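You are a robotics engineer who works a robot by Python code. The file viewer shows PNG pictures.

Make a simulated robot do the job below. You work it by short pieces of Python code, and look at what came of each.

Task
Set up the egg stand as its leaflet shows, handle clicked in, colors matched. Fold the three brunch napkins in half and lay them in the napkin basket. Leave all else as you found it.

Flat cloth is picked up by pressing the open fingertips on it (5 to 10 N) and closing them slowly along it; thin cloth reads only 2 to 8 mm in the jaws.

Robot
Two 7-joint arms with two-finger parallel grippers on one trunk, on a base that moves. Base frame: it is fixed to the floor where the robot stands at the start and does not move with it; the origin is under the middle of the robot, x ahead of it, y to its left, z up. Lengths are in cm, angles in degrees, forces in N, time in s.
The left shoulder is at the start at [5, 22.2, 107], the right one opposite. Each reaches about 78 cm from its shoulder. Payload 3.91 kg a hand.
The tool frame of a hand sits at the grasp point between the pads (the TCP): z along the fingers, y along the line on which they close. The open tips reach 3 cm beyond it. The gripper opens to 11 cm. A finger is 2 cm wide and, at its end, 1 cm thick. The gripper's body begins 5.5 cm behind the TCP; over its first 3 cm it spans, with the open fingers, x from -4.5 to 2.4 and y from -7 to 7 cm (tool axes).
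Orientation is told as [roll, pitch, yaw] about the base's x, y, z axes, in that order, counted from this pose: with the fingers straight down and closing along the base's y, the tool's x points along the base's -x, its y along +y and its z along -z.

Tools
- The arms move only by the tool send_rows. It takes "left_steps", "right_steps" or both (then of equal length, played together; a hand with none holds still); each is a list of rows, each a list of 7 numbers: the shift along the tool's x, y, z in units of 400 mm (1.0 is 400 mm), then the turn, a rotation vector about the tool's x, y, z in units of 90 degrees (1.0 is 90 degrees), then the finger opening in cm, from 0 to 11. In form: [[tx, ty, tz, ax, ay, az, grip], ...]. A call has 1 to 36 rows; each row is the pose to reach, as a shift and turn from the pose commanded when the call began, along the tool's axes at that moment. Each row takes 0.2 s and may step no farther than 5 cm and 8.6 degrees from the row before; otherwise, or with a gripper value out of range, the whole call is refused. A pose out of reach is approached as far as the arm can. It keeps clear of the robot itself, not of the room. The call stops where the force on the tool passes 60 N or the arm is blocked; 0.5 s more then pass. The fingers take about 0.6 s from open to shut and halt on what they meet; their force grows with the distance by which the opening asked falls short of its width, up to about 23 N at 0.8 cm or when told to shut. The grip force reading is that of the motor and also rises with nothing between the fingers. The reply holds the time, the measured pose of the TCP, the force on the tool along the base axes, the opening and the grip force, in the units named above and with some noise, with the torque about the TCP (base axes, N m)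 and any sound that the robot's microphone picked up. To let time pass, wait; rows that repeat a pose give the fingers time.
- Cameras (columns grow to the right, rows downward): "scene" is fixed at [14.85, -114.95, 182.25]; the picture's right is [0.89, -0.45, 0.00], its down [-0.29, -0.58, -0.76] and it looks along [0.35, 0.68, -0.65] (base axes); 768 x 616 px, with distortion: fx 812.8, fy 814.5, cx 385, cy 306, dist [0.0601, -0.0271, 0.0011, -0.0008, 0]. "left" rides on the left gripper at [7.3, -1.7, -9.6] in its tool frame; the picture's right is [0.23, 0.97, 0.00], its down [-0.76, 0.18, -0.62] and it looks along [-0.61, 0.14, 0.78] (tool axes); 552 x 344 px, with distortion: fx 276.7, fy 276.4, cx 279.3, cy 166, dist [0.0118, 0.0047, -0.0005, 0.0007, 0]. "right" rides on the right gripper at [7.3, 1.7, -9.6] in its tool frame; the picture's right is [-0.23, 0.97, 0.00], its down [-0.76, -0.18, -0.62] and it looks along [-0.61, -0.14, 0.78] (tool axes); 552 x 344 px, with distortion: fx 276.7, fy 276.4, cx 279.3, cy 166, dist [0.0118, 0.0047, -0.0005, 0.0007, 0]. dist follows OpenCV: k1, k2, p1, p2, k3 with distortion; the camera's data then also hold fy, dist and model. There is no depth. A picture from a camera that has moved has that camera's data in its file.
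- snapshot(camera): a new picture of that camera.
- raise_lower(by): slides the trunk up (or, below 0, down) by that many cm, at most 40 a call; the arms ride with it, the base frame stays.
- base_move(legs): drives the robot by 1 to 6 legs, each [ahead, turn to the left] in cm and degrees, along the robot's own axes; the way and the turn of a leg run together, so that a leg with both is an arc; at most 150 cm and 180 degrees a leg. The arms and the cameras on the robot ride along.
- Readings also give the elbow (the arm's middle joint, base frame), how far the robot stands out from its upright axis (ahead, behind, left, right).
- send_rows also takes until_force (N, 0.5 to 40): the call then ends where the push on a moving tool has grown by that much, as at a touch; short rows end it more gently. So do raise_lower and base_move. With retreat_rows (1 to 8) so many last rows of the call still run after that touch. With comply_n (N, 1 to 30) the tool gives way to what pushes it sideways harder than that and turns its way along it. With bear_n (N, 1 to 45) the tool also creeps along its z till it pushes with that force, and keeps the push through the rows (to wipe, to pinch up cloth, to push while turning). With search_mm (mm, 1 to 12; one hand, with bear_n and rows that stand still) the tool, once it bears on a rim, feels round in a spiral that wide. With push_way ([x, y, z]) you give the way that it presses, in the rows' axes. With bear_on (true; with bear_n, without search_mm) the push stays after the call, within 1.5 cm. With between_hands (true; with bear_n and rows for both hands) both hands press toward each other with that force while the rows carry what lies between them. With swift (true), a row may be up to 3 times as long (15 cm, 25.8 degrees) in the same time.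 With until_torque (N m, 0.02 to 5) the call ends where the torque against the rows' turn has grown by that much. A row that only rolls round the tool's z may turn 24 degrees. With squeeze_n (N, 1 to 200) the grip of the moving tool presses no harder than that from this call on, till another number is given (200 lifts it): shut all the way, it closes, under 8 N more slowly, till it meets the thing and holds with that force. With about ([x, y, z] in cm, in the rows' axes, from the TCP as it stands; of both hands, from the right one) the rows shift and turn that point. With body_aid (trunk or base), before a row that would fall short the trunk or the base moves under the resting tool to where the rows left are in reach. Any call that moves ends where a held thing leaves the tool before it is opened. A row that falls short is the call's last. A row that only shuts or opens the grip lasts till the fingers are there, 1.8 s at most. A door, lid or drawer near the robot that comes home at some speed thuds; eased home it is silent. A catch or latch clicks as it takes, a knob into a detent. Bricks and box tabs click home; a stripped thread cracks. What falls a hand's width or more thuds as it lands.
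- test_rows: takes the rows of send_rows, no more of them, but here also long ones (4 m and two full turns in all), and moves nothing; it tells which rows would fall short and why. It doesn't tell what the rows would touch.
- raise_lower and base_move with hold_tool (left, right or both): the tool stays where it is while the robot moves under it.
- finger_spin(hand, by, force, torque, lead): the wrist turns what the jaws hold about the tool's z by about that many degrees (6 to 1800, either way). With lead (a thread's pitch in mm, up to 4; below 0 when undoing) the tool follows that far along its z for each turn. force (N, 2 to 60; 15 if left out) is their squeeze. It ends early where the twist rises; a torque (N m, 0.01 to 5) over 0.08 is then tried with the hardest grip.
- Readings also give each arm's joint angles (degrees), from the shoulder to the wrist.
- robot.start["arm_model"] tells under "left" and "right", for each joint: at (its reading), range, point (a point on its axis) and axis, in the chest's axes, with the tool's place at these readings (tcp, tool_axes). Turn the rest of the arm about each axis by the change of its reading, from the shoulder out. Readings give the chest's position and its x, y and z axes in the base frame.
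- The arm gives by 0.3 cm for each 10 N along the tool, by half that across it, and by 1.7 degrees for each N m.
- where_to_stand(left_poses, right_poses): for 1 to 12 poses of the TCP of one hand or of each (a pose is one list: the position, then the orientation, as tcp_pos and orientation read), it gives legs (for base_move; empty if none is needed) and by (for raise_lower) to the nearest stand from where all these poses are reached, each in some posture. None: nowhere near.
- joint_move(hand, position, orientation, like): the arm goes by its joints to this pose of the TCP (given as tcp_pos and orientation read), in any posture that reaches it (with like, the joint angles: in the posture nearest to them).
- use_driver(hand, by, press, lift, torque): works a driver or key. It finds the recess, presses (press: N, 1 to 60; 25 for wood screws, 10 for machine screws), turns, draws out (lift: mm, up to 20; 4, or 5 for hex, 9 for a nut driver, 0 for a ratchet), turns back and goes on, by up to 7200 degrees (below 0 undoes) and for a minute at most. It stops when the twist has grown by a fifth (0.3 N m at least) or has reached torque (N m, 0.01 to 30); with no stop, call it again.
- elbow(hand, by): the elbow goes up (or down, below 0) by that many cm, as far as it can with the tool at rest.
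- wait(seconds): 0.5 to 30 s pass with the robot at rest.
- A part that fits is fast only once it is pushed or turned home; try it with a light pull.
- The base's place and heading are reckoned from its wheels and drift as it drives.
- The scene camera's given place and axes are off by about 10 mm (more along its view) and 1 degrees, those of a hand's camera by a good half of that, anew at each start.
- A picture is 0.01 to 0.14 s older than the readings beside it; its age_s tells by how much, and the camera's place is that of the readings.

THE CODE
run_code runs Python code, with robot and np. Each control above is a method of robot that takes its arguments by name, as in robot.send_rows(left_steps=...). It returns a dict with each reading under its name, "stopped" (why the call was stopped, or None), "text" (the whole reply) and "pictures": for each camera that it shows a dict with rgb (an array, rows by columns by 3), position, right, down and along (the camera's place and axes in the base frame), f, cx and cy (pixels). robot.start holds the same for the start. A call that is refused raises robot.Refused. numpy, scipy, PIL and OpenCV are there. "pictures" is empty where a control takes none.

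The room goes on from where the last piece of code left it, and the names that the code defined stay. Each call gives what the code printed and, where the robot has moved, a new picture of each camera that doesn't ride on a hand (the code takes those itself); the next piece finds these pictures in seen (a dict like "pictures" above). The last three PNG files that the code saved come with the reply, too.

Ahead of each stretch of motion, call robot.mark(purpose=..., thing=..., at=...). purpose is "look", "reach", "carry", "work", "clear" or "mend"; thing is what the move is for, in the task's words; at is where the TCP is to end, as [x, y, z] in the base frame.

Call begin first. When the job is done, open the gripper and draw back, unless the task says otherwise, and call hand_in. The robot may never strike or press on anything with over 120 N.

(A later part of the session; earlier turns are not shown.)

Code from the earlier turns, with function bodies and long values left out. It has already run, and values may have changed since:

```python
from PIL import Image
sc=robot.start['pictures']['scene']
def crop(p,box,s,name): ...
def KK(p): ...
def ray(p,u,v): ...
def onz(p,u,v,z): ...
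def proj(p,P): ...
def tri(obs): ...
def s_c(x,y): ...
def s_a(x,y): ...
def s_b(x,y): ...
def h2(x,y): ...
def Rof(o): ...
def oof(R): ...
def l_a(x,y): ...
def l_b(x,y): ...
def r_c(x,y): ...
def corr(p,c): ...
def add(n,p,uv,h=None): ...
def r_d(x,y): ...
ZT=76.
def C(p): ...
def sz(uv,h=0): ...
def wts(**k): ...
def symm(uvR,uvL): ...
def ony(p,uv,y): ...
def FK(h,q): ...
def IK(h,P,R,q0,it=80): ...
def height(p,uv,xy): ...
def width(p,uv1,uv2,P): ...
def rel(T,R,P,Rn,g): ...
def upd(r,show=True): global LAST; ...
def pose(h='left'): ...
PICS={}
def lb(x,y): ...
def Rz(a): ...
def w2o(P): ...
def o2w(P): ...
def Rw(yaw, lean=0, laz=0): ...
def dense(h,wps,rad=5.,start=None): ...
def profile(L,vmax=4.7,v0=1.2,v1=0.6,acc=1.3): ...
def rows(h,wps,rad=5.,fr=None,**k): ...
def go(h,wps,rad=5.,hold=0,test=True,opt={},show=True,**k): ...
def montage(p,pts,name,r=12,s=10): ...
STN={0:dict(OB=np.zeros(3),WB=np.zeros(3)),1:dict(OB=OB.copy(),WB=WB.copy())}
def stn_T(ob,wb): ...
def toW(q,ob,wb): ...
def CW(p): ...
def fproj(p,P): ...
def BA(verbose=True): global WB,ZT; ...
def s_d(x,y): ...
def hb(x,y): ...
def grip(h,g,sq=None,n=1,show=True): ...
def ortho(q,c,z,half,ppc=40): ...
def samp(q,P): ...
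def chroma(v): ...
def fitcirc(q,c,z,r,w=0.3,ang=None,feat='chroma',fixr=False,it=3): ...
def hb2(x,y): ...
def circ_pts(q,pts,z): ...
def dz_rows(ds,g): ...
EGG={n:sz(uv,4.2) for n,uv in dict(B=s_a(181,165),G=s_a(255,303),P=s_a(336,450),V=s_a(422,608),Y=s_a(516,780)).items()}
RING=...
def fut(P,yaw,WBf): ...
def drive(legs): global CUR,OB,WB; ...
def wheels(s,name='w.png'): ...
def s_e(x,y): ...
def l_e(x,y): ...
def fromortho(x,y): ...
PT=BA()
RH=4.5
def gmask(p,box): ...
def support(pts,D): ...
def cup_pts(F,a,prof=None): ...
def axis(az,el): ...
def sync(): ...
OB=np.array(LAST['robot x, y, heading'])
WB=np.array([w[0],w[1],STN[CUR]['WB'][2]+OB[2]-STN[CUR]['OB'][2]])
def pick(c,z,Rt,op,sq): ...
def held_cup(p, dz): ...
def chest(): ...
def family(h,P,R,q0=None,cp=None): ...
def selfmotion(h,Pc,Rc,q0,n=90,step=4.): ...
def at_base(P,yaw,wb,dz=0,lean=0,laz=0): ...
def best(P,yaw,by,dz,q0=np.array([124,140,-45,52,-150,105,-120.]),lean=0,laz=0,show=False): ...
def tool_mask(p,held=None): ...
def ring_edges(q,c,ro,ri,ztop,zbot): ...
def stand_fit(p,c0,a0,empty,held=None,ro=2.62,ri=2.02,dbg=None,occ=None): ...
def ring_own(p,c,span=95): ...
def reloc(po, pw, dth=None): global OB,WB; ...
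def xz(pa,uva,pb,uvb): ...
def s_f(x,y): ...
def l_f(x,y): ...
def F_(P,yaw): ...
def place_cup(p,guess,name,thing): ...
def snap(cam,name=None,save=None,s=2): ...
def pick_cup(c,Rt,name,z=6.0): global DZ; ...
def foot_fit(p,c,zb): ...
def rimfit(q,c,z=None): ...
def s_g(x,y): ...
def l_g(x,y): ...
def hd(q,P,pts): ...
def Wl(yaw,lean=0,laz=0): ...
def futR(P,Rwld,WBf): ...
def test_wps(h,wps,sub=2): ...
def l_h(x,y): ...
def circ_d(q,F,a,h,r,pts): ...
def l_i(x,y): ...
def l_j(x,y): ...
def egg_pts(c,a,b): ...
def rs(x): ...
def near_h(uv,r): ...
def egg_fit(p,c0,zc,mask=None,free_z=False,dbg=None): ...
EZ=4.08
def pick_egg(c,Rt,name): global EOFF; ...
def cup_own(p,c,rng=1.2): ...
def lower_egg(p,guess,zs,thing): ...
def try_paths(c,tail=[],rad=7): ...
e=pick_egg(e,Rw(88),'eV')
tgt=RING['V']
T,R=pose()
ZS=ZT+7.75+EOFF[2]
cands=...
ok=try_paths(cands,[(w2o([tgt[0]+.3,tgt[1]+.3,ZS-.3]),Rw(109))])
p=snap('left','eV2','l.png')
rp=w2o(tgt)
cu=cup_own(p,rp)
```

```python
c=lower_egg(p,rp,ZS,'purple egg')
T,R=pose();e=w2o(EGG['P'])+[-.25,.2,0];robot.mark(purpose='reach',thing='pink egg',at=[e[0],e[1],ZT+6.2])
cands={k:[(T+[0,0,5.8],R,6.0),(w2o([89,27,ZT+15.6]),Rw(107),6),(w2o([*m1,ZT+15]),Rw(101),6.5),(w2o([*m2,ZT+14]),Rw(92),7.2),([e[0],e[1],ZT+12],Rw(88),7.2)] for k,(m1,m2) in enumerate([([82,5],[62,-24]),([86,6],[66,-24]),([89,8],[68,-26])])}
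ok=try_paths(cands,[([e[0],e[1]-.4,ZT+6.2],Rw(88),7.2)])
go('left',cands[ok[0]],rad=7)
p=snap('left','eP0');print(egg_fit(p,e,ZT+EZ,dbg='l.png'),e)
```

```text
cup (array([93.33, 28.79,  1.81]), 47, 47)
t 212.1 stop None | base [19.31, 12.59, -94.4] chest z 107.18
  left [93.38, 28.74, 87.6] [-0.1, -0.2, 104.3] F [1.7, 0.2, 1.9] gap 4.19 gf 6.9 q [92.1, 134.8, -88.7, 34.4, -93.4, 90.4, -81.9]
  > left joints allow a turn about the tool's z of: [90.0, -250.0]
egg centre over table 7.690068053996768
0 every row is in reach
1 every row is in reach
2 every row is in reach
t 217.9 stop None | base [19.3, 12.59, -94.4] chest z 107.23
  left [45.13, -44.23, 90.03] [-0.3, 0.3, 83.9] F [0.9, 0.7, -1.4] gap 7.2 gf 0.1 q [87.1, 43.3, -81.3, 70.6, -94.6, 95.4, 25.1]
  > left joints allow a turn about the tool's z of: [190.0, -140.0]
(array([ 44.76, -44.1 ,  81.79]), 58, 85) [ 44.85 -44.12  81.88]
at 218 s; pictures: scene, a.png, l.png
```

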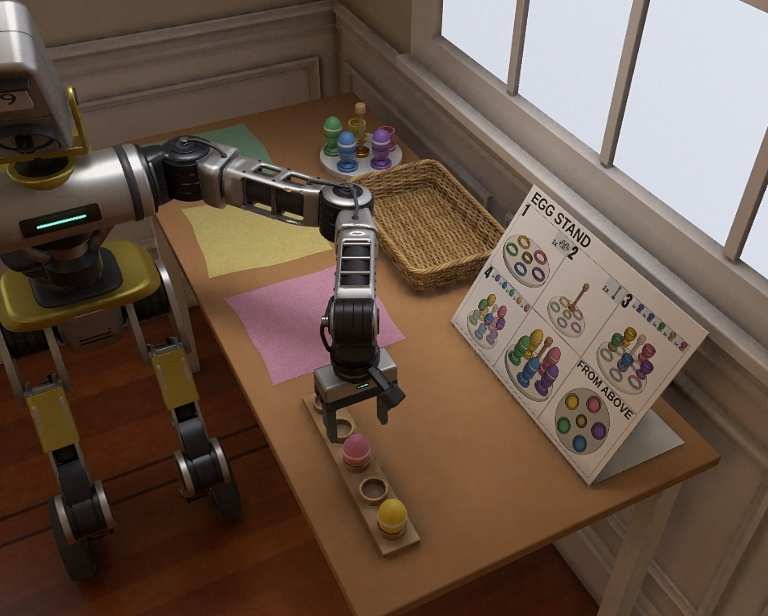

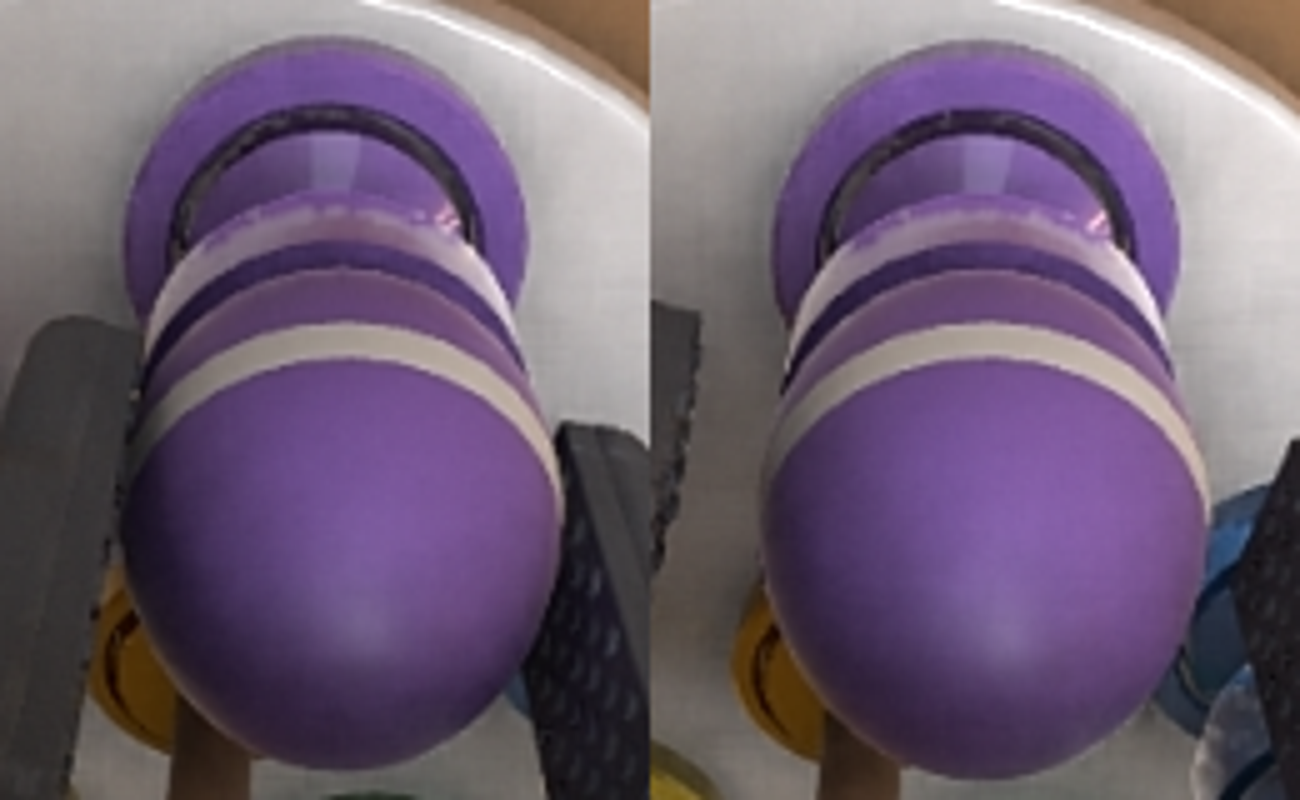

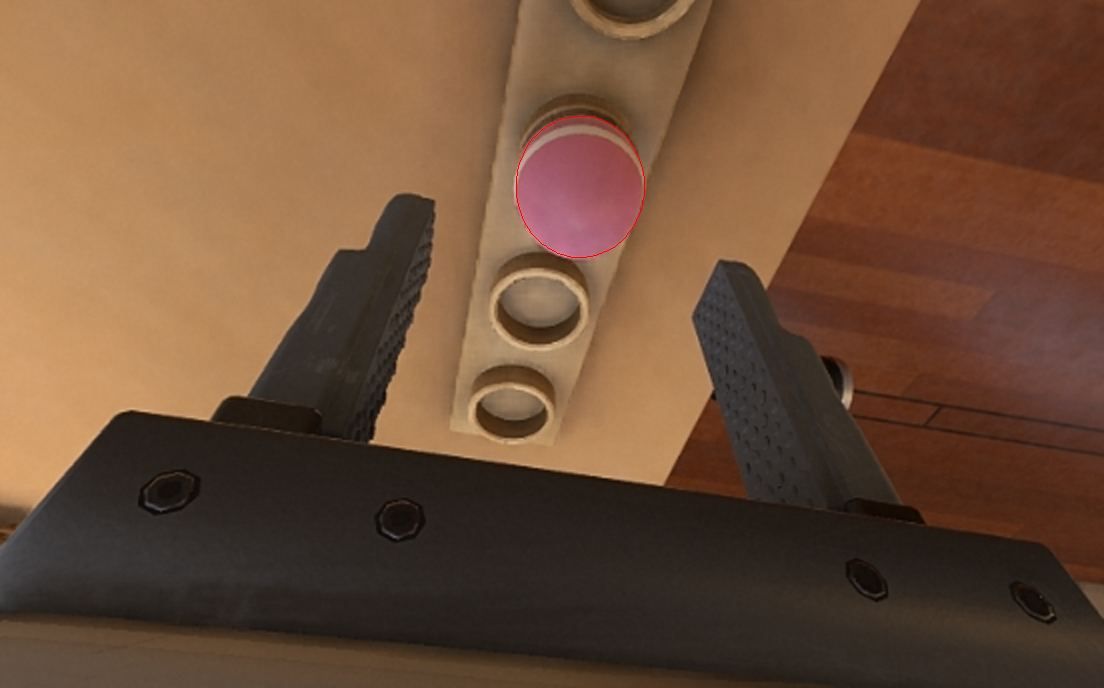

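```python
e=egg_fit(p,e,ZT+EZ)[0]
e=pick_egg(e,Rw(88),'eP')
tgt=RING['P'];T,R=pose();ZS=ZT+7.75+EOFF[2]
robot.mark(purpose='carry',thing='pink egg',at=list(w2o([*tgt[:2],ZS])))
go('left',[(T+[0,0,5],R),(T+[7,7,10],Rw(76))],rad=3,vmax=3.5)
drive([[-23,0]])
cands={k:[(w2o([*m1,ZT+17.5]),Rw(45)),(w2o([*m2,ZT+17.5]),Rw(24)),(w2o(tgt+[-.3,-5,17.5]),Rw(20)),(w2o(tgt+[-.3,-.3,17]),Rw(20)),(w2o([tgt[0]-.3,tgt[1]-.3,ZS+3.5]),Rw(20))] for k,(m1,m2) in enumerate([([77,4],[92,23]),([80,2],[92,20])])}
ok=try_paths(cands,[(w2o([tgt[0]+.3,tgt[1]+.3,ZS-.3]),Rw(20))])
go('left',cands[ok[0]],rad=7,vmax=4.2)
p=snap('left','eP2','l.png')
rp=w2o(tgt);cu=cup_own(p,rp,1.5);print(rp,cu);Image.fromarray(ortho(C(p),cu[0],ZT+1.61+RH,5,80)).save('b.png')
```

```text
t 220.9 stop None | base [19.3, 12.59, -94.4] chest z 107.23
  left [44.71, -44.15, 83.99] [0.2, 0.2, 83.4] F [1.1, 0.6, -1.7] gap 7.2 gf 0.0 q [80.9, 42.9, -82.6, 70.2, -96.6, 88.6, 24.7]
  > left joints allow a turn about the tool's z of: [190.0, -150.0]
offset before closing [-0.19 -0.04  2.2 ] 47 87
t 223.8 stop None | base [19.3, 12.59, -94.4] chest z 107.23
  left [44.72, -44.14, 83.97] [0.5, 0.0, 83.4] F [1.6, 0.1, -1.7] gap 4.19 gf 6.8 q [80.8, 42.9, -82.5, 70.0, -96.3, 88.6, 24.5]
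  > left joints allow a turn about the tool's z of: [190.0, -150.0]
t 225.5 stop None | base [19.3, 12.59, -94.4] chest z 107.23
  left [51.63, -37.08, 94.0] [-0.5, -0.1, 71.5] F [0.4, 0.2, -2.4] gap 4.19 gf 7.2 q [89.0, 61.1, -77.8, 89.3, -91.1, 101.6, 13.8]
  > left joints allow a turn about the tool's z of: [180.0, -150.0]
t 227.5 stop None | base [21.1, 34.58, -94.1] chest z 107.23
  left [53.34, -14.68, 93.97] [-0.5, -0.2, 71.8] F [1.4, 0.2, -1.5] gap 4.19 gf 7.1 q [89.0, 61.0, -77.9, 89.1, -91.1, 101.6, 13.9]
WB guess [ 17.78  34.85 -89.7 ]
0 every row is in reach
1 every row is in reach
t 232.2 stop None | base [20.94, 34.82, -94.4] chest z 107.23
  left [98.13, 34.45, 91.19] [0.2, 0.1, 15.9] F [1.3, 1.0, -1.6] gap 4.19 gf 6.9 q [91.8, 121.5, -80.8, 43.4, -98.6, 96.8, -148.6]
  > left joints allow a turn about the tool's z of: [20.0, -320.0]
[98.39 34.73 77.68] (array([98.7 , 33.9 ,  1.81]), 47, 47)
at 232 s; pictures: scene, l.png, b.png
```

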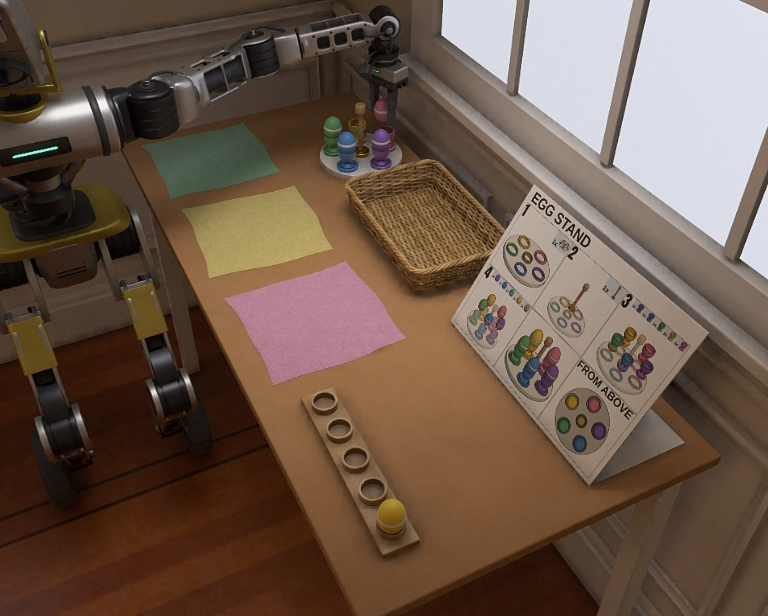

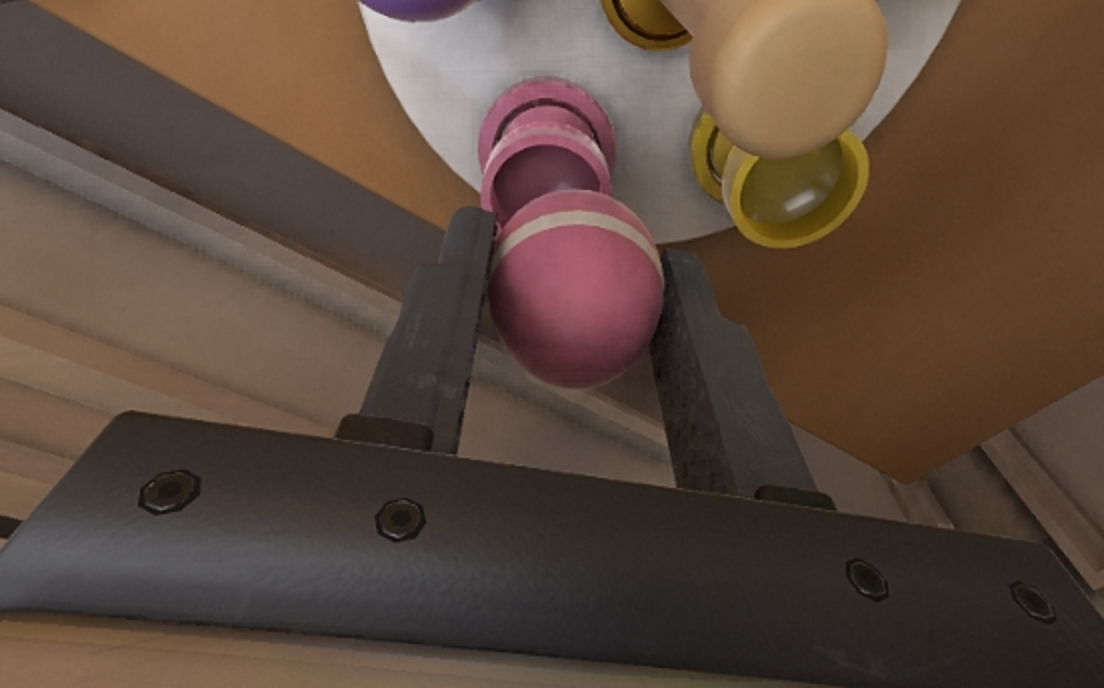

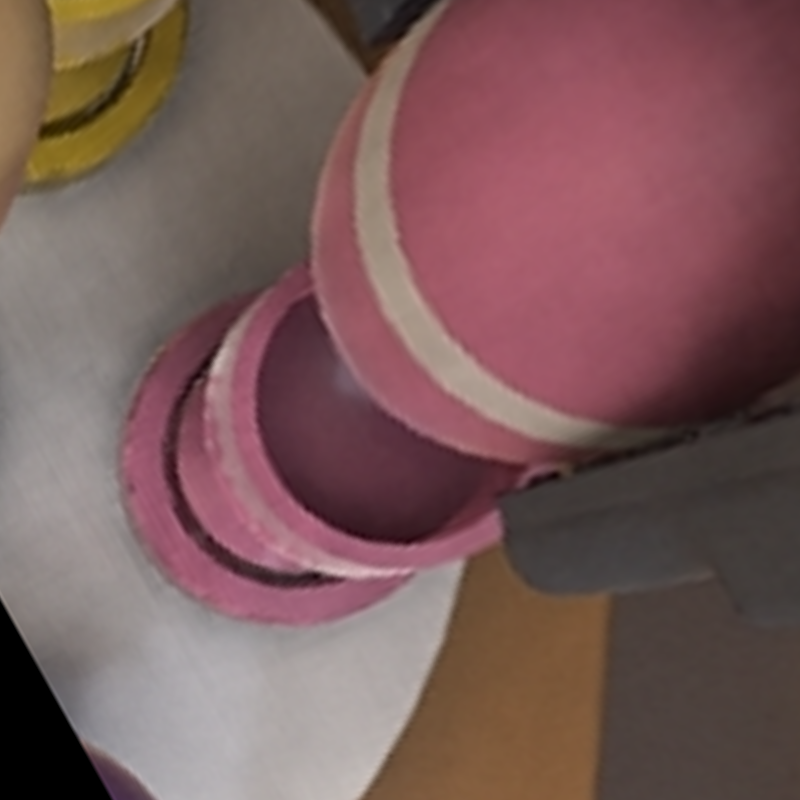

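```python
EOFF[0]=-.12
c=lower_egg(p,cu[0],ZS,'pink egg')
reloc(c,RING['P']+[.2,0.05,0])
T,R=pose();WBf=np.array([17.6,4.5,-90]);EGG['Y']=EGG['Y']+[-.3,0,0]
Ph,Rhv=fut([*EGG['Y'][:2],ZT+12.2],88,WBf)
robot.mark(purpose='reach',thing='yellow egg',at=list(w2o([*EGG['Y'][:2],ZT+6.2])))
cands={k:[(T+[0,0,6.5],R,6.0),(w2o([93.5,27,ZT+16.5]),Rw(24),6),(w2o([*m1,ZT+15]),Rw(50),6.5),(w2o([*m2,ZT+14]),Rw(75),7.2),(Ph,Rhv,7.2)] for k,(m1,m2) in enumerate([([80,10],[62,-11]),([84,8],[64,-14])])}
ok=try_paths(cands,[(Ph+[0,-1,-6],Rhv,7.2)])
go('left',cands[ok[0]],rad=7)
drive([[WB[1]-4.5+.3,-90-WB[2]]])
p=snap('left','eY0');e=w2o(EGG['Y']);print(egg_fit(p,e,ZT+EZ,dbg='l.png'),e)
```

```text
cup (array([98.7 , 33.9 ,  1.81]), 47, 47)
t 235.1 stop stopped in row 10 (left hand): the force on the tool changed by as much as was asked; the commanded pose now lies on the row's line, as far along as the tool got | base [20.94, 34.82, -94.4] chest z 107.23
  left [98.59, 33.83, 87.61] [0.1, 0.0, 15.6] F [2.1, 0.4, -0.3] gap 4.19 gf 6.7 q [96.7, 120.3, -88.5, 41.6, -97.8, 92.3, -149.1]
  > left joints allow a turn about the tool's z of: [20.0, -320.0]
  > stopped in row 10 (left hand): the force on the tool changed by as much as was asked; the commanded pose now lies on the row's line, as far along as the tool got
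egg centre over table 7.700792383653109
WB [ 17.43  35.93 -90.  ]
0 every row is in reach
1 every row is in reach
t 240.8 stop None | base [20.94, 34.82, -94.4] chest z 107.22
  left [45.74, -26.8, 89.95] [0.1, 0.1, 83.7] F [2.0, 1.2, -0.8] gap 7.2 gf 0.2 q [89.2, 30.8, -83.5, 47.8, -94.5, 93.9, 14.7]
  > left joints allow a turn about the tool's z of: [180.0, -150.0]
t 243.0 stop None | base [19.01, 3.31, -94.6] chest z 107.22
  left [43.23, -58.55, 89.97] [0.1, 0.1, 83.3] F [0.9, 1.0, -1.2] gap 7.2 gf 0.0 q [89.2, 30.8, -83.5, 47.9, -94.5, 93.9, 14.7]
WB guess [ 17.92   4.37 -90.2 ]
(array([ 42.69, -57.46,  81.79]), 51, 90) [ 43.49 -58.2   81.88]
at 243 s; pictures: scene, a.png, l.png
```

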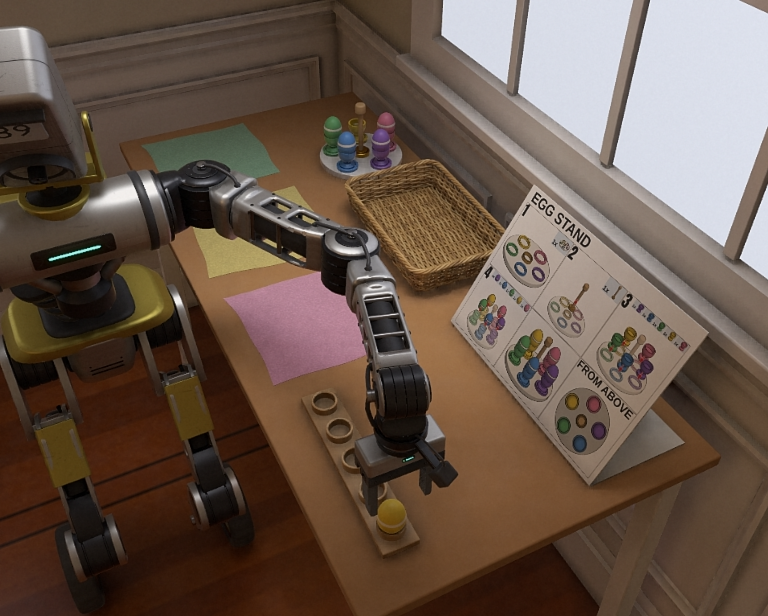

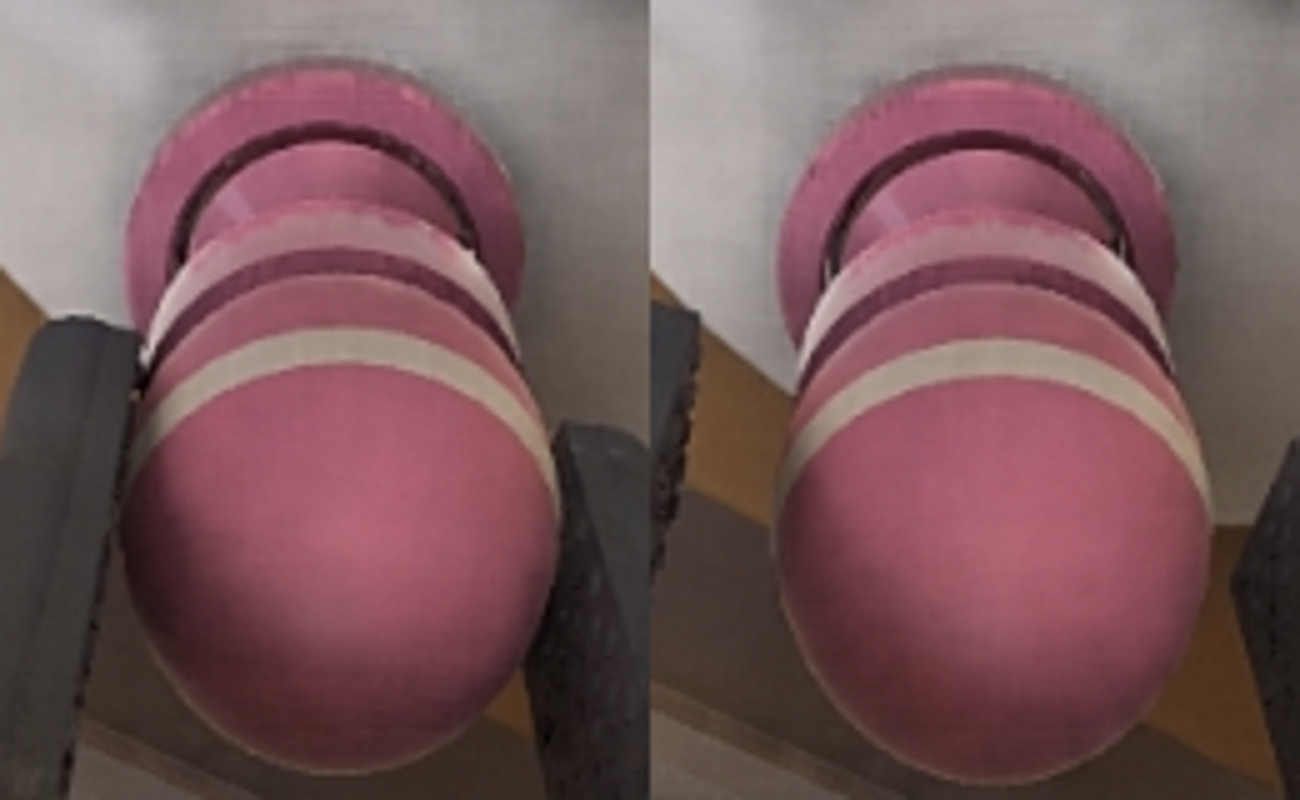

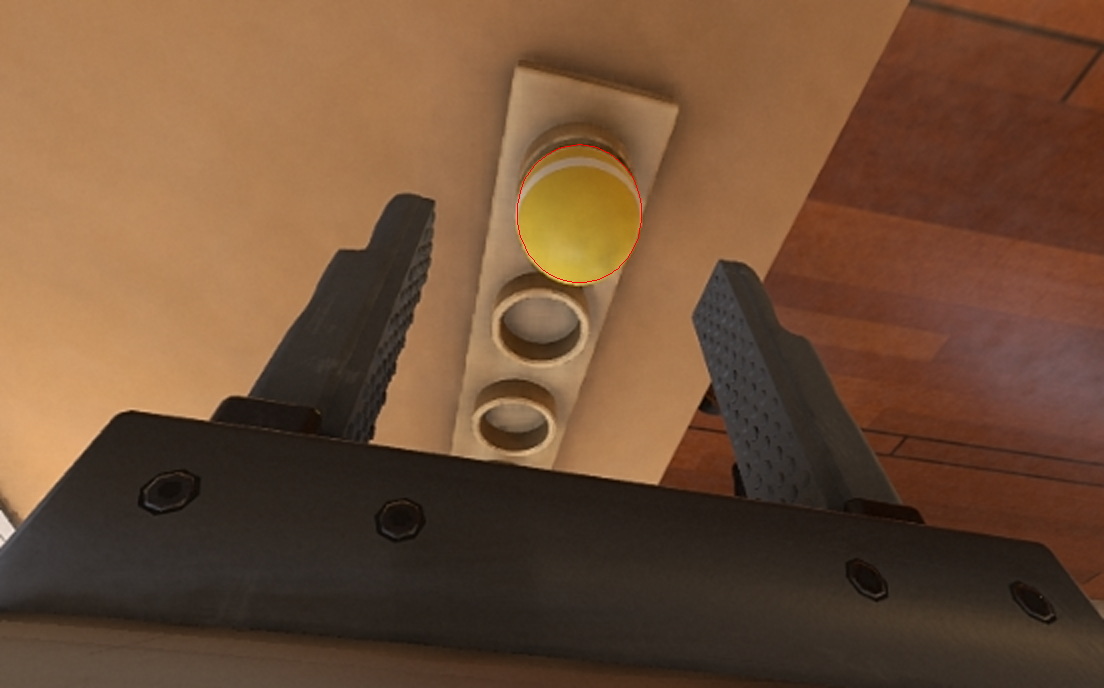

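```python
e=egg_fit(p,e,ZT+EZ)[0];e=egg_fit(p,e,ZT+EZ)[0];print(e)
e=pick_egg(e,Rw(88),'eY')
reloc(e,EGG['Y']+[0,.2,0])
tgt=RING['Y'];T,R=pose();ZS=ZT+7.75+EOFF[2]
robot.mark(purpose='carry',thing='yellow egg',at=list(w2o([*tgt[:2],ZS])))
go('left',[(T+[0,0,5],R),(T+[7,7,10],Rw(90))],rad=3,vmax=3.5)
drive([[-29,1]])
cands={k:[(w2o([*m1,ZT+19]),Rw(98)),(w2o([*m2,ZT+21.5]),Rw(104)),(w2o(tgt+[0,.6,21.5]),Rw(107)),(w2o([tgt[0],tgt[1]+.4,ZS+3.5]),Rw(107))] for k,(m1,m2) in enumerate([([77,4],[89,31]),([81,4],[90,30])])}
ok=try_paths(cands,[(w2o([tgt[0]+.5,tgt[1]+.5,ZS-.3]),Rw(107))],rad=4)
go('left',cands[ok[0]],rad=4,vmax=4.2)
p=snap('left','eY2','l.png')
rp=w2o(tgt);cu=cup_own(p,rp,1.8);print(rp,cu);Image.fromarray(ortho(C(p),cu[0],ZT+1.61+RH,5,80)).save('b.png')
```

```text
[ 42.67 -57.43  81.79]
t 246.6 stop None | base [18.8, 3.23, -94.5] chest z 107.22
  left [42.69, -57.43, 83.98] [0.1, 0.1, 83.3] F [2.2, 1.1, -1.0] gap 7.2 gf 0.0 q [82.9, 33.2, -84.4, 53.7, -95.7, 87.8, 18.1]
  > left joints allow a turn about the tool's z of: [190.0, -150.0]
offset before closing [-0.12 -0.02  2.19] 55 90
t 249.3 stop None | base [18.8, 3.23, -94.5] chest z 107.22
  left [42.68, -57.44, 83.99] [0.1, 0.1, 83.8] F [1.4, 0.5, -0.8] gap 4.19 gf 6.6 q [83.0, 33.2, -84.4, 53.7, -95.7, 87.8, 18.6]
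  > left joints allow a turn about the tool's z of: [190.0, -150.0]
WB [ 18.55   3.65 -90.1 ]
t 251.2 stop None | base [18.8, 3.23, -94.5] chest z 107.22
  left [49.66, -50.52, 94.01] [-0.1, -0.1, 85.4] F [1.4, 0.2, -1.9] gap 4.19 gf 6.8 q [91.2, 53.1, -80.7, 77.3, -91.6, 100.4, 24.0]
  > left joints allow a turn about the tool's z of: [190.0, -140.0]
t 253.3 stop None | base [20.84, 32.0, -93.6] chest z 107.22
  left [52.36, -21.41, 93.95] [-0.1, -0.2, 86.1] F [1.2, 0.4, -1.2] gap 4.19 gf 6.9 q [91.2, 53.0, -80.7, 77.3, -91.6, 100.4, 24.0]
WB guess [ 18.38  32.49 -89.2 ]
0 every row is in reach
1 every row is in reach
t 258.9 stop None | base [20.47, 32.02, -94.1] chest z 107.24
  left [93.55, 41.74, 91.14] [0.0, -0.1, 102.6] F [1.2, 0.1, -0.8] gap 4.19 gf 7.0 q [86.9, 139.1, -85.8, 56.2, -89.3, 93.2, -66.4]
  > left joints allow a turn about the tool's z of: [100.0, -240.0]
[93.48 41.33 77.68] (array([94.58, 40.23,  1.81]), 47, 47)
at 259 s; pictures: scene, l.png, b.png
```

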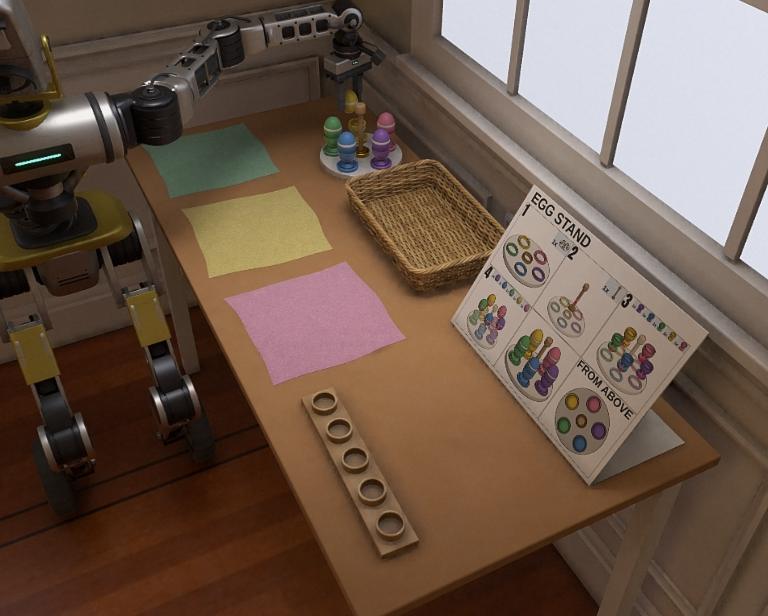

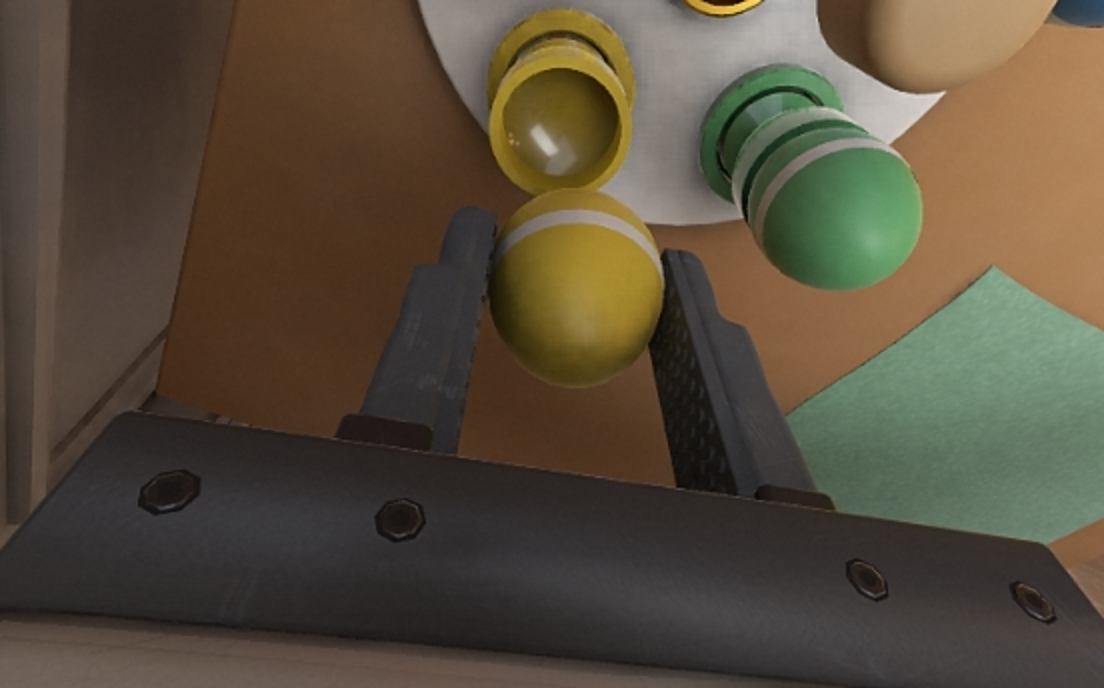

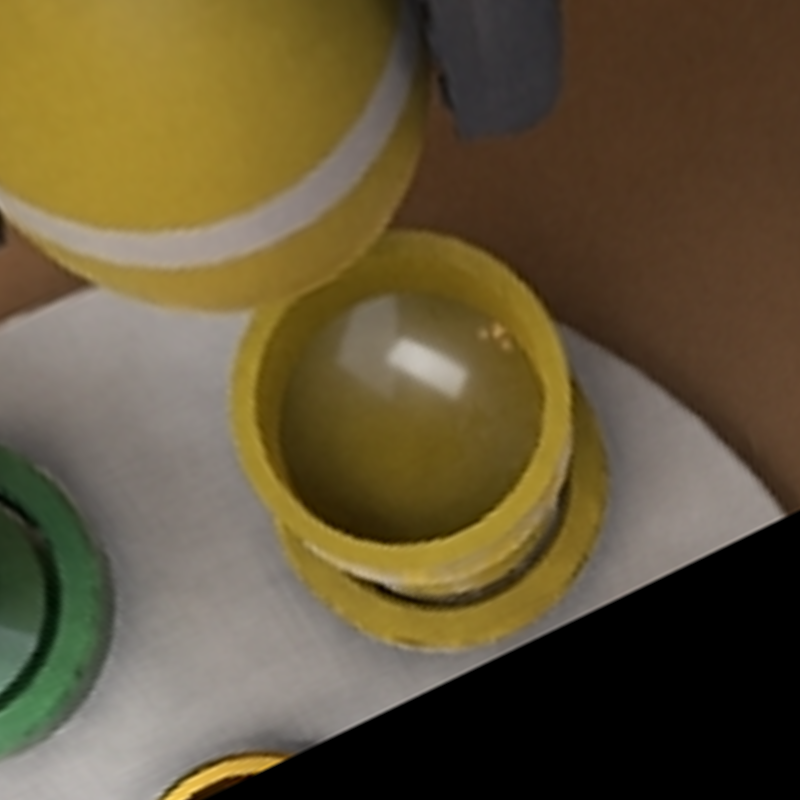

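```python
EOFF[0]=-.08
c=lower_egg(p,cu[0],ZS,'yellow egg')
reloc(c,RING['Y'])
s=snap('scene','s6');crop(s,(335,145,525,305),7,'b.png')
```

```text
cup (array([94.58, 40.23,  1.81]), 47, 47)
t 261.4 stop None | base [20.48, 32.02, -94.1] chest z 107.25
  left [94.63, 40.08, 87.65] [-0.1, 0.0, 102.7] F [1.3, 0.6, 3.1] gap 4.19 gf 6.8 q [90.7, 135.8, -91.0, 53.8, -90.1, 89.2, -65.6]
  > left joints allow a turn about the tool's z of: [100.0, -240.0]
egg centre over table 7.750242016369668
WB [ 16.83  33.49 -89.7 ]
at 263 s; pictures: scene, a.png, b.png
```

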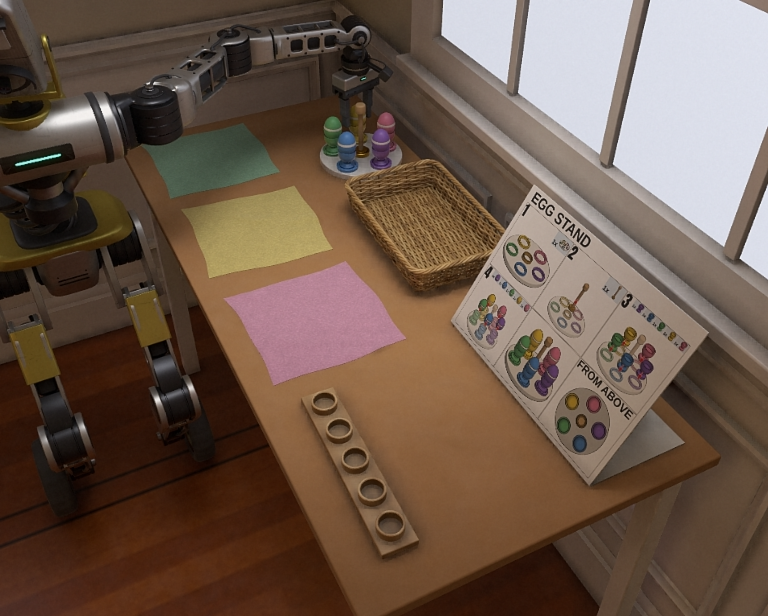

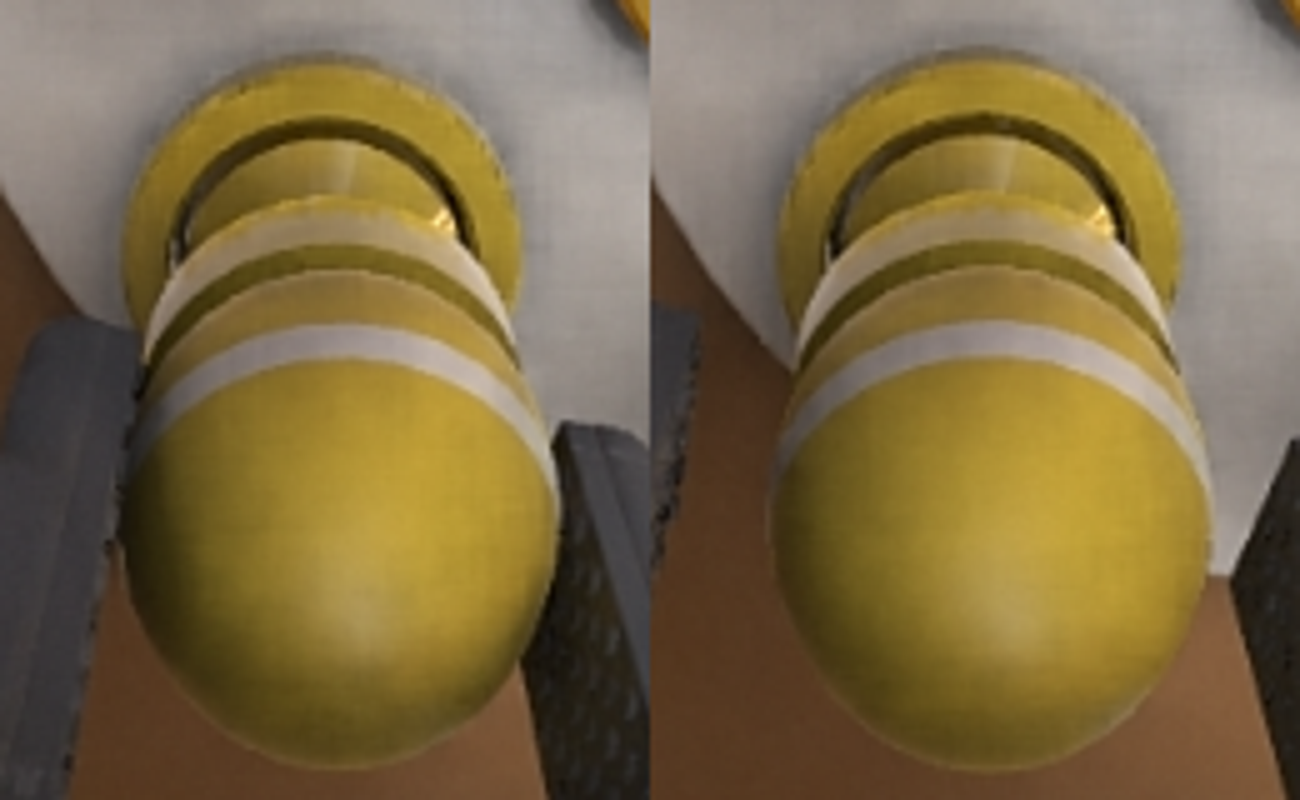

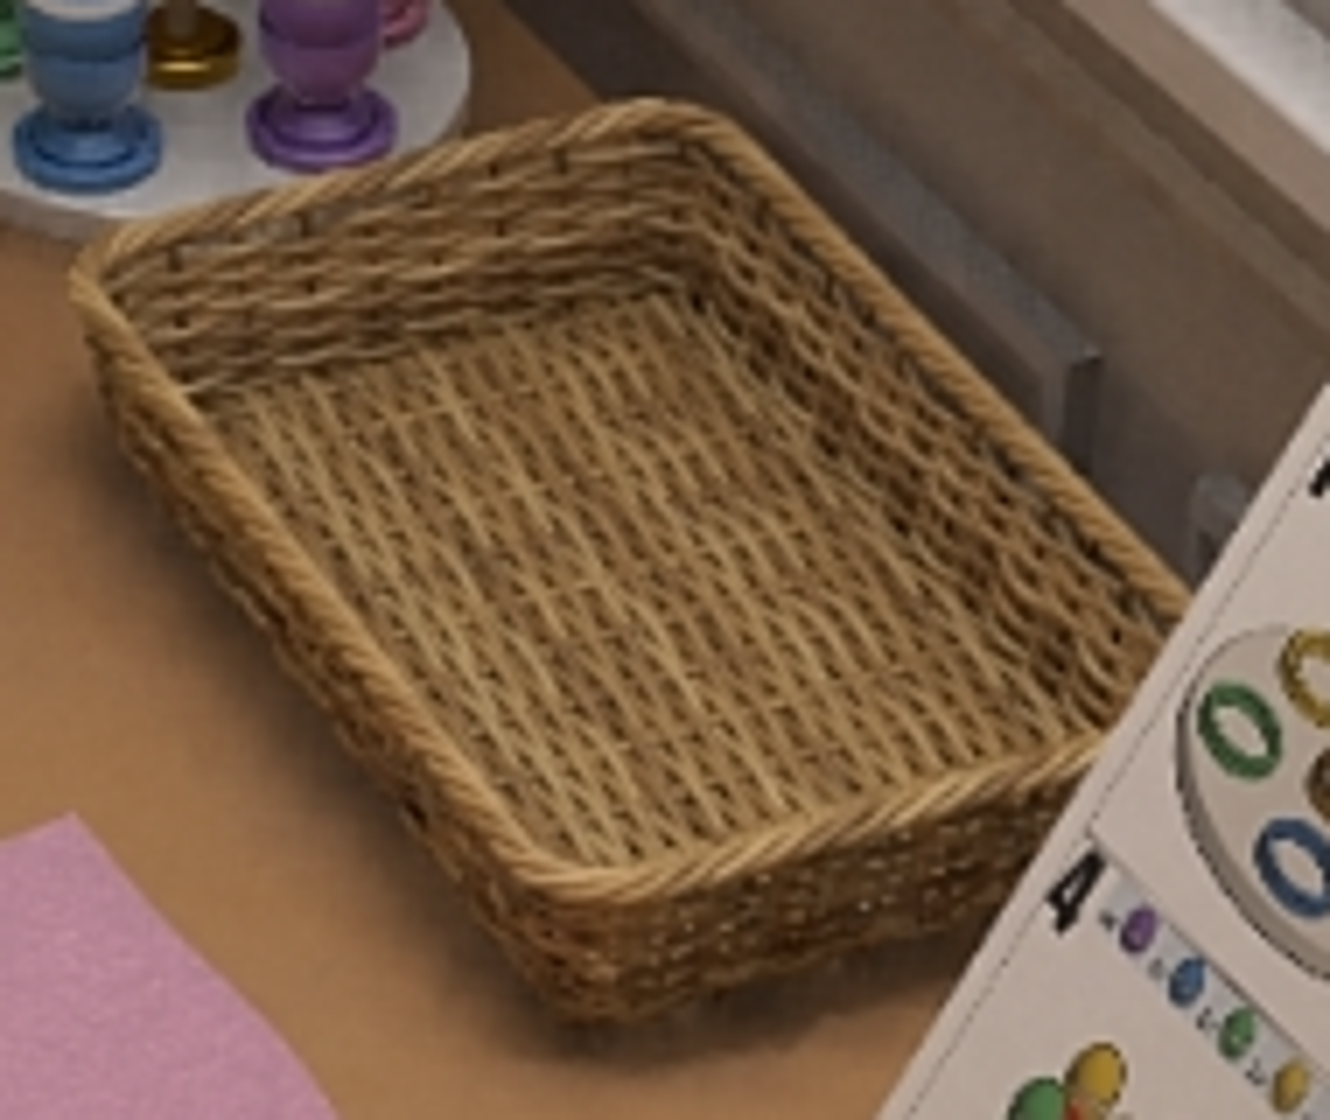

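```python
def s_h(x,y): return (335+x/7-.5,145+y/7-.5)
qh0=toW(C(PICS['h0']),STN[1]['OB'],STN[1]['WB'])
print('near rim',xz(C(sc),s_h(300,595),qh0,h2(228,170)))
for z in (6.5,7.0,7.5):
    print(z,[sz(s_h(*k),z)[:2] for k in [(130,345),(300,595),(480,830),(700,855),(1050,755),(200,215),(520,140),(800,215),(1150,575)]])
print('floor',[sz(s_h(*k),.7)[:2] for k in [(200,410),(450,345),(680,295),(850,490),(1060,720)]])
print('foot',[sz(s_h(*k),0)[:2] for k in [(600,1025),(800,985),(400,810),(200,560)]])
crop(PICS['s2'],(0,270,230,470),5,'a.png');crop(PICS['s6'],(0,170,200,350),5.75,'b.png')
print(STN[2]['WB'],WB)
```

```text
near rim [ 66.44 -11.5   98.  ]
6.5 [array([75.83, 19.18]), array([74.79,  5.29]), array([74.4 , -6.71]), array([ 79.34, -10.38]), array([ 90.38, -10.86]), array([80.94, 24.82]), array([92.16, 24.25]), array([98.07, 16.39]), array([97.56, -4.88])]
7.0 [array([75.52, 18.5 ]), array([74.48,  4.68]), array([74.1 , -7.26]), array([ 79.01, -10.91]), array([ 90.  , -11.39]), array([80.61, 24.12]), array([91.77, 23.54]), array([97.65, 15.72]), array([97.15, -5.44])]
7.5 [array([75.22, 17.82]), array([74.18,  4.08]), array([73.8 , -7.81]), array([ 78.69, -11.44]), array([ 89.62, -11.92]), array([80.27, 23.41]), array([91.38, 22.84]), array([97.23, 15.06]), array([96.73, -6.  ])]
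floor [array([79.85, 22.71]), array([88.78, 22.44]), array([96.96, 21.67]), array([96.37,  9.63]), array([95.99, -3.43])]
foot [array([77.25, -8.92]), array([83.23, -9.93]), array([76.62,  2.31]), array([76.73, 16.24])]
[ 17.56  -1.85 -89.86] [ 16.83  33.49 -89.7 ]
at 263 s; pictures: a.png, b.png
```

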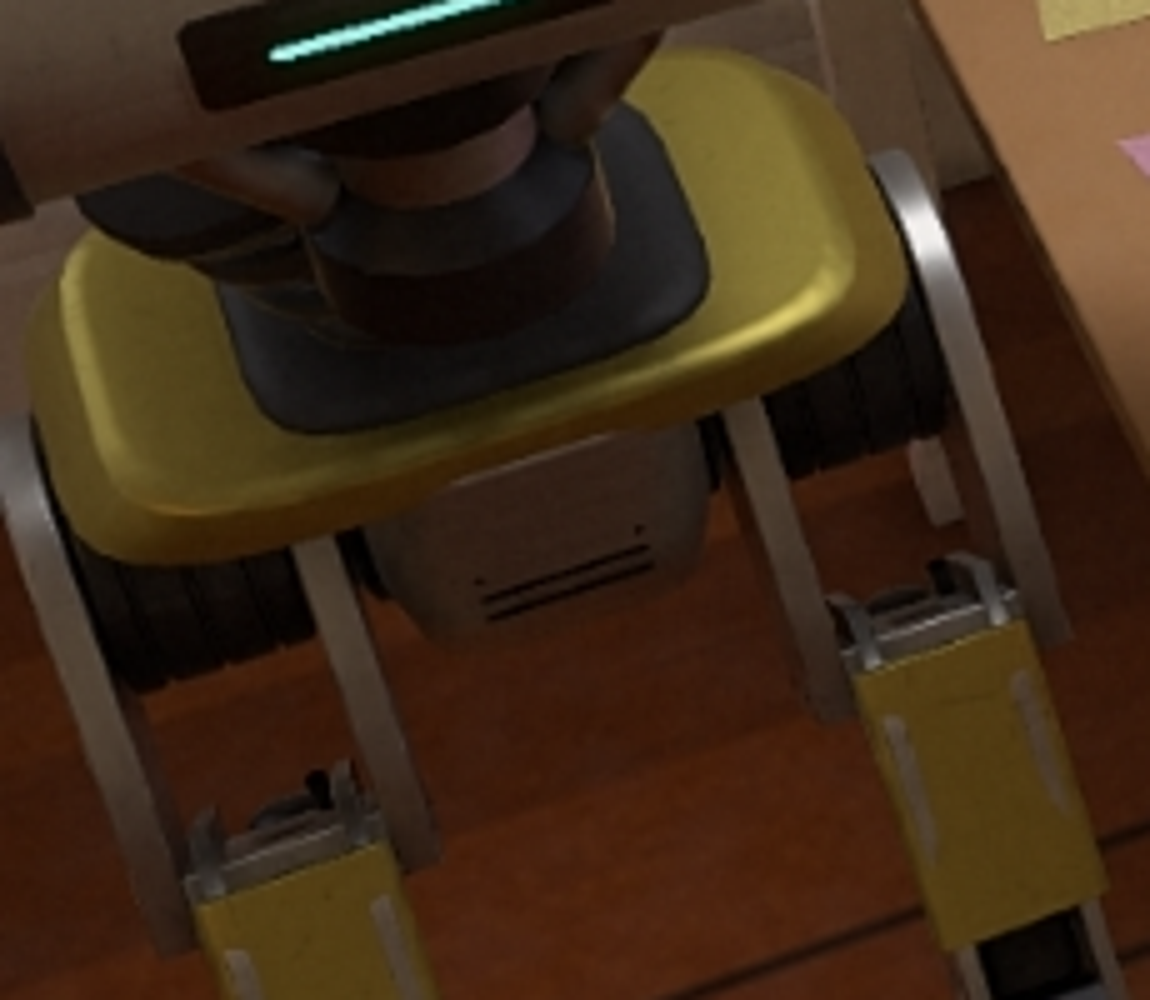

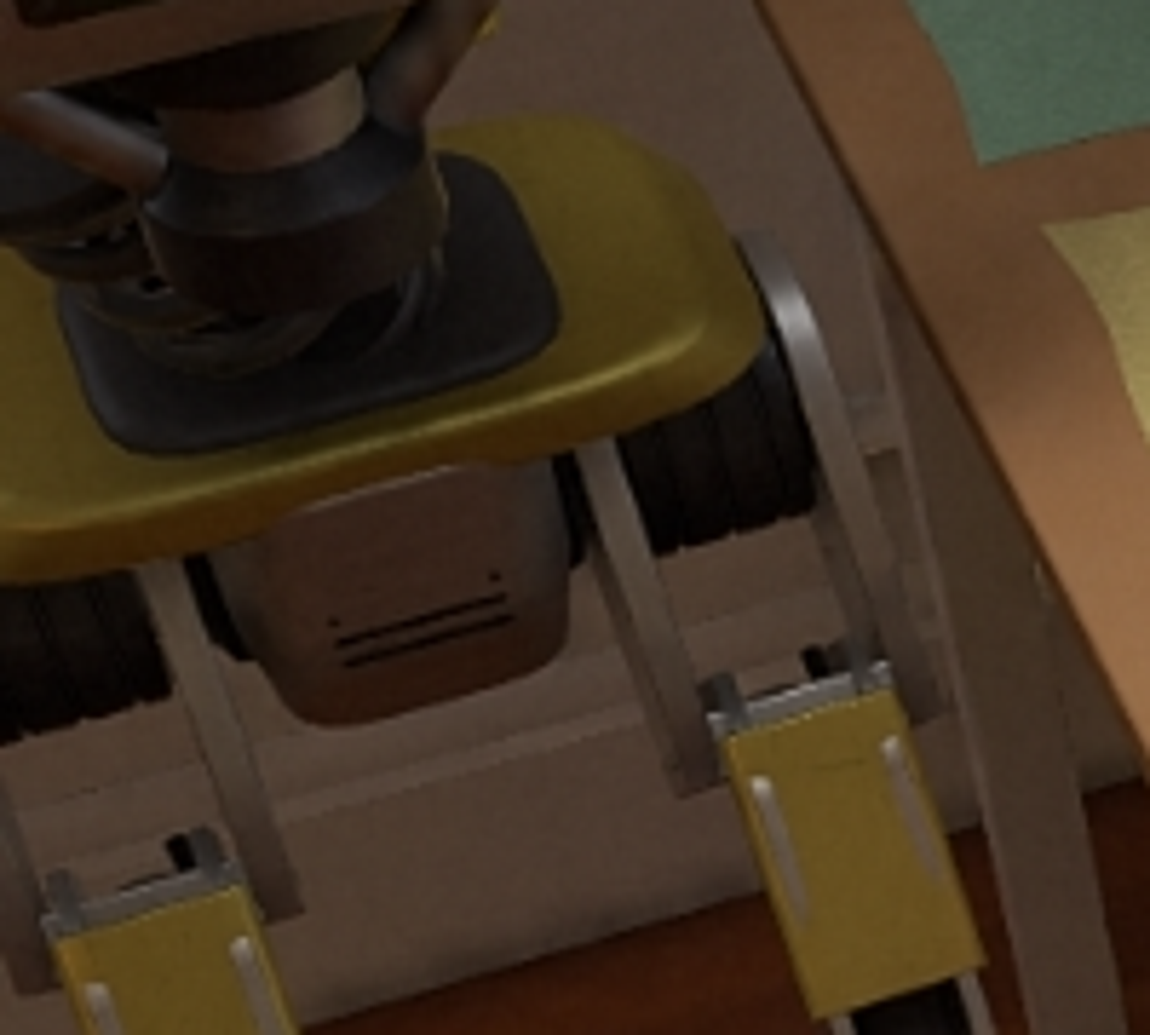

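```python
def body_pt(uvA,uvB):
    A=np.zeros((3,3));b=np.zeros(3)
    for uv,wb in((uvA,STN[2]['WB']),(uvB,WB)):
        o_,d=ray(C(sc),*uv);o_=Rz(-wb[2])@(o_-[wb[0],wb[1],0]);d=Rz(-wb[2])@d;M=np.eye(3)-np.outer(d,d);A+=M;b+=M@o_
    return np.linalg.solve(A,b)
def pa(x,y): return (x/5-.5,270+y/5-.5)
def pb(x,y): return (x/5.75-.5,170+y/5.75-.5)
print('vent',body_pt(pa(640,530),pb(495,577)),'plate notch',body_pt(pa(645,431),pb(500,464)),'plate corner',body_pt(pa(905,300),pb(765,345)),'hip',body_pt(pa(895,152),pb(765,232)),'thigh cover',body_pt(pa(1022,622),pb(893,692)),body_pt(pa(1107,888),pb(985,964)))
NAP={'pink':[PT[k] for k in('p1','p2','p3','p4')],'yellow':[PT[k] for k in('y4','y1','y2','y3')],'green':[sz(s_c(127,184),.15),PT['g4'],PT['g3'],sz(s_c(533,93),.15)]}
for k,v in NAP.items(): print(k,np.array(v)[:,:2].ravel(),np.mean(v,0))
def RW(yaw,lean=0,laz=0): return Rz(OB[2]-WB[2])@Wl(yaw,lean,laz)
def P6(P,Rm): return [float(a) for a in np.r_[w2o(P),oof(Rm)]]
def tipT(tip,Rm): return np.array(tip,float)-3*Rm[:,2]
L=[];Rr=[]
for tip,lean in (([95.5,6.7,ZT+11],35),([84,6.7,ZT+2],15),([55,-6.7,ZT],0),([55,25,ZT],0)):
    for lst,s_,yaw in((L,1,90),(Rr,-1,-90)):
        lst.append(P6(tipT(np.array(tip)+[0,11.2*s_,0],Wl(yaw,lean,0)),RW(yaw,lean,0)))
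wts(left_poses=L,right_poses=Rr)
```

```text
vent [-3.65  2.99 70.13] plate notch [-3.02  4.19 75.49] plate corner [-4.33 14.49 76.67] hip [-16.76  17.07  73.29] thigh cover [-0.02 15.58 62.33] [ 6.6  15.72 53.11]
pink [ 41.56   6.16  42.07 -19.84  68.23 -19.71  67.79   6.37] [54.91 -6.75 77.85]
yellow [42.69 39.23 40.96 13.35 67.17 11.26 68.92 37.16] [54.94 25.25 77.87]
green [41.84 69.74 41.8  44.35 67.98 44.02 68.   69.69] [54.9  56.95 77.86]
legs: [[0.0, 18.4], [23.72, 0.0], [0.0, 71.6]]
by: 0.0
at 263 s; pictures: scene
```

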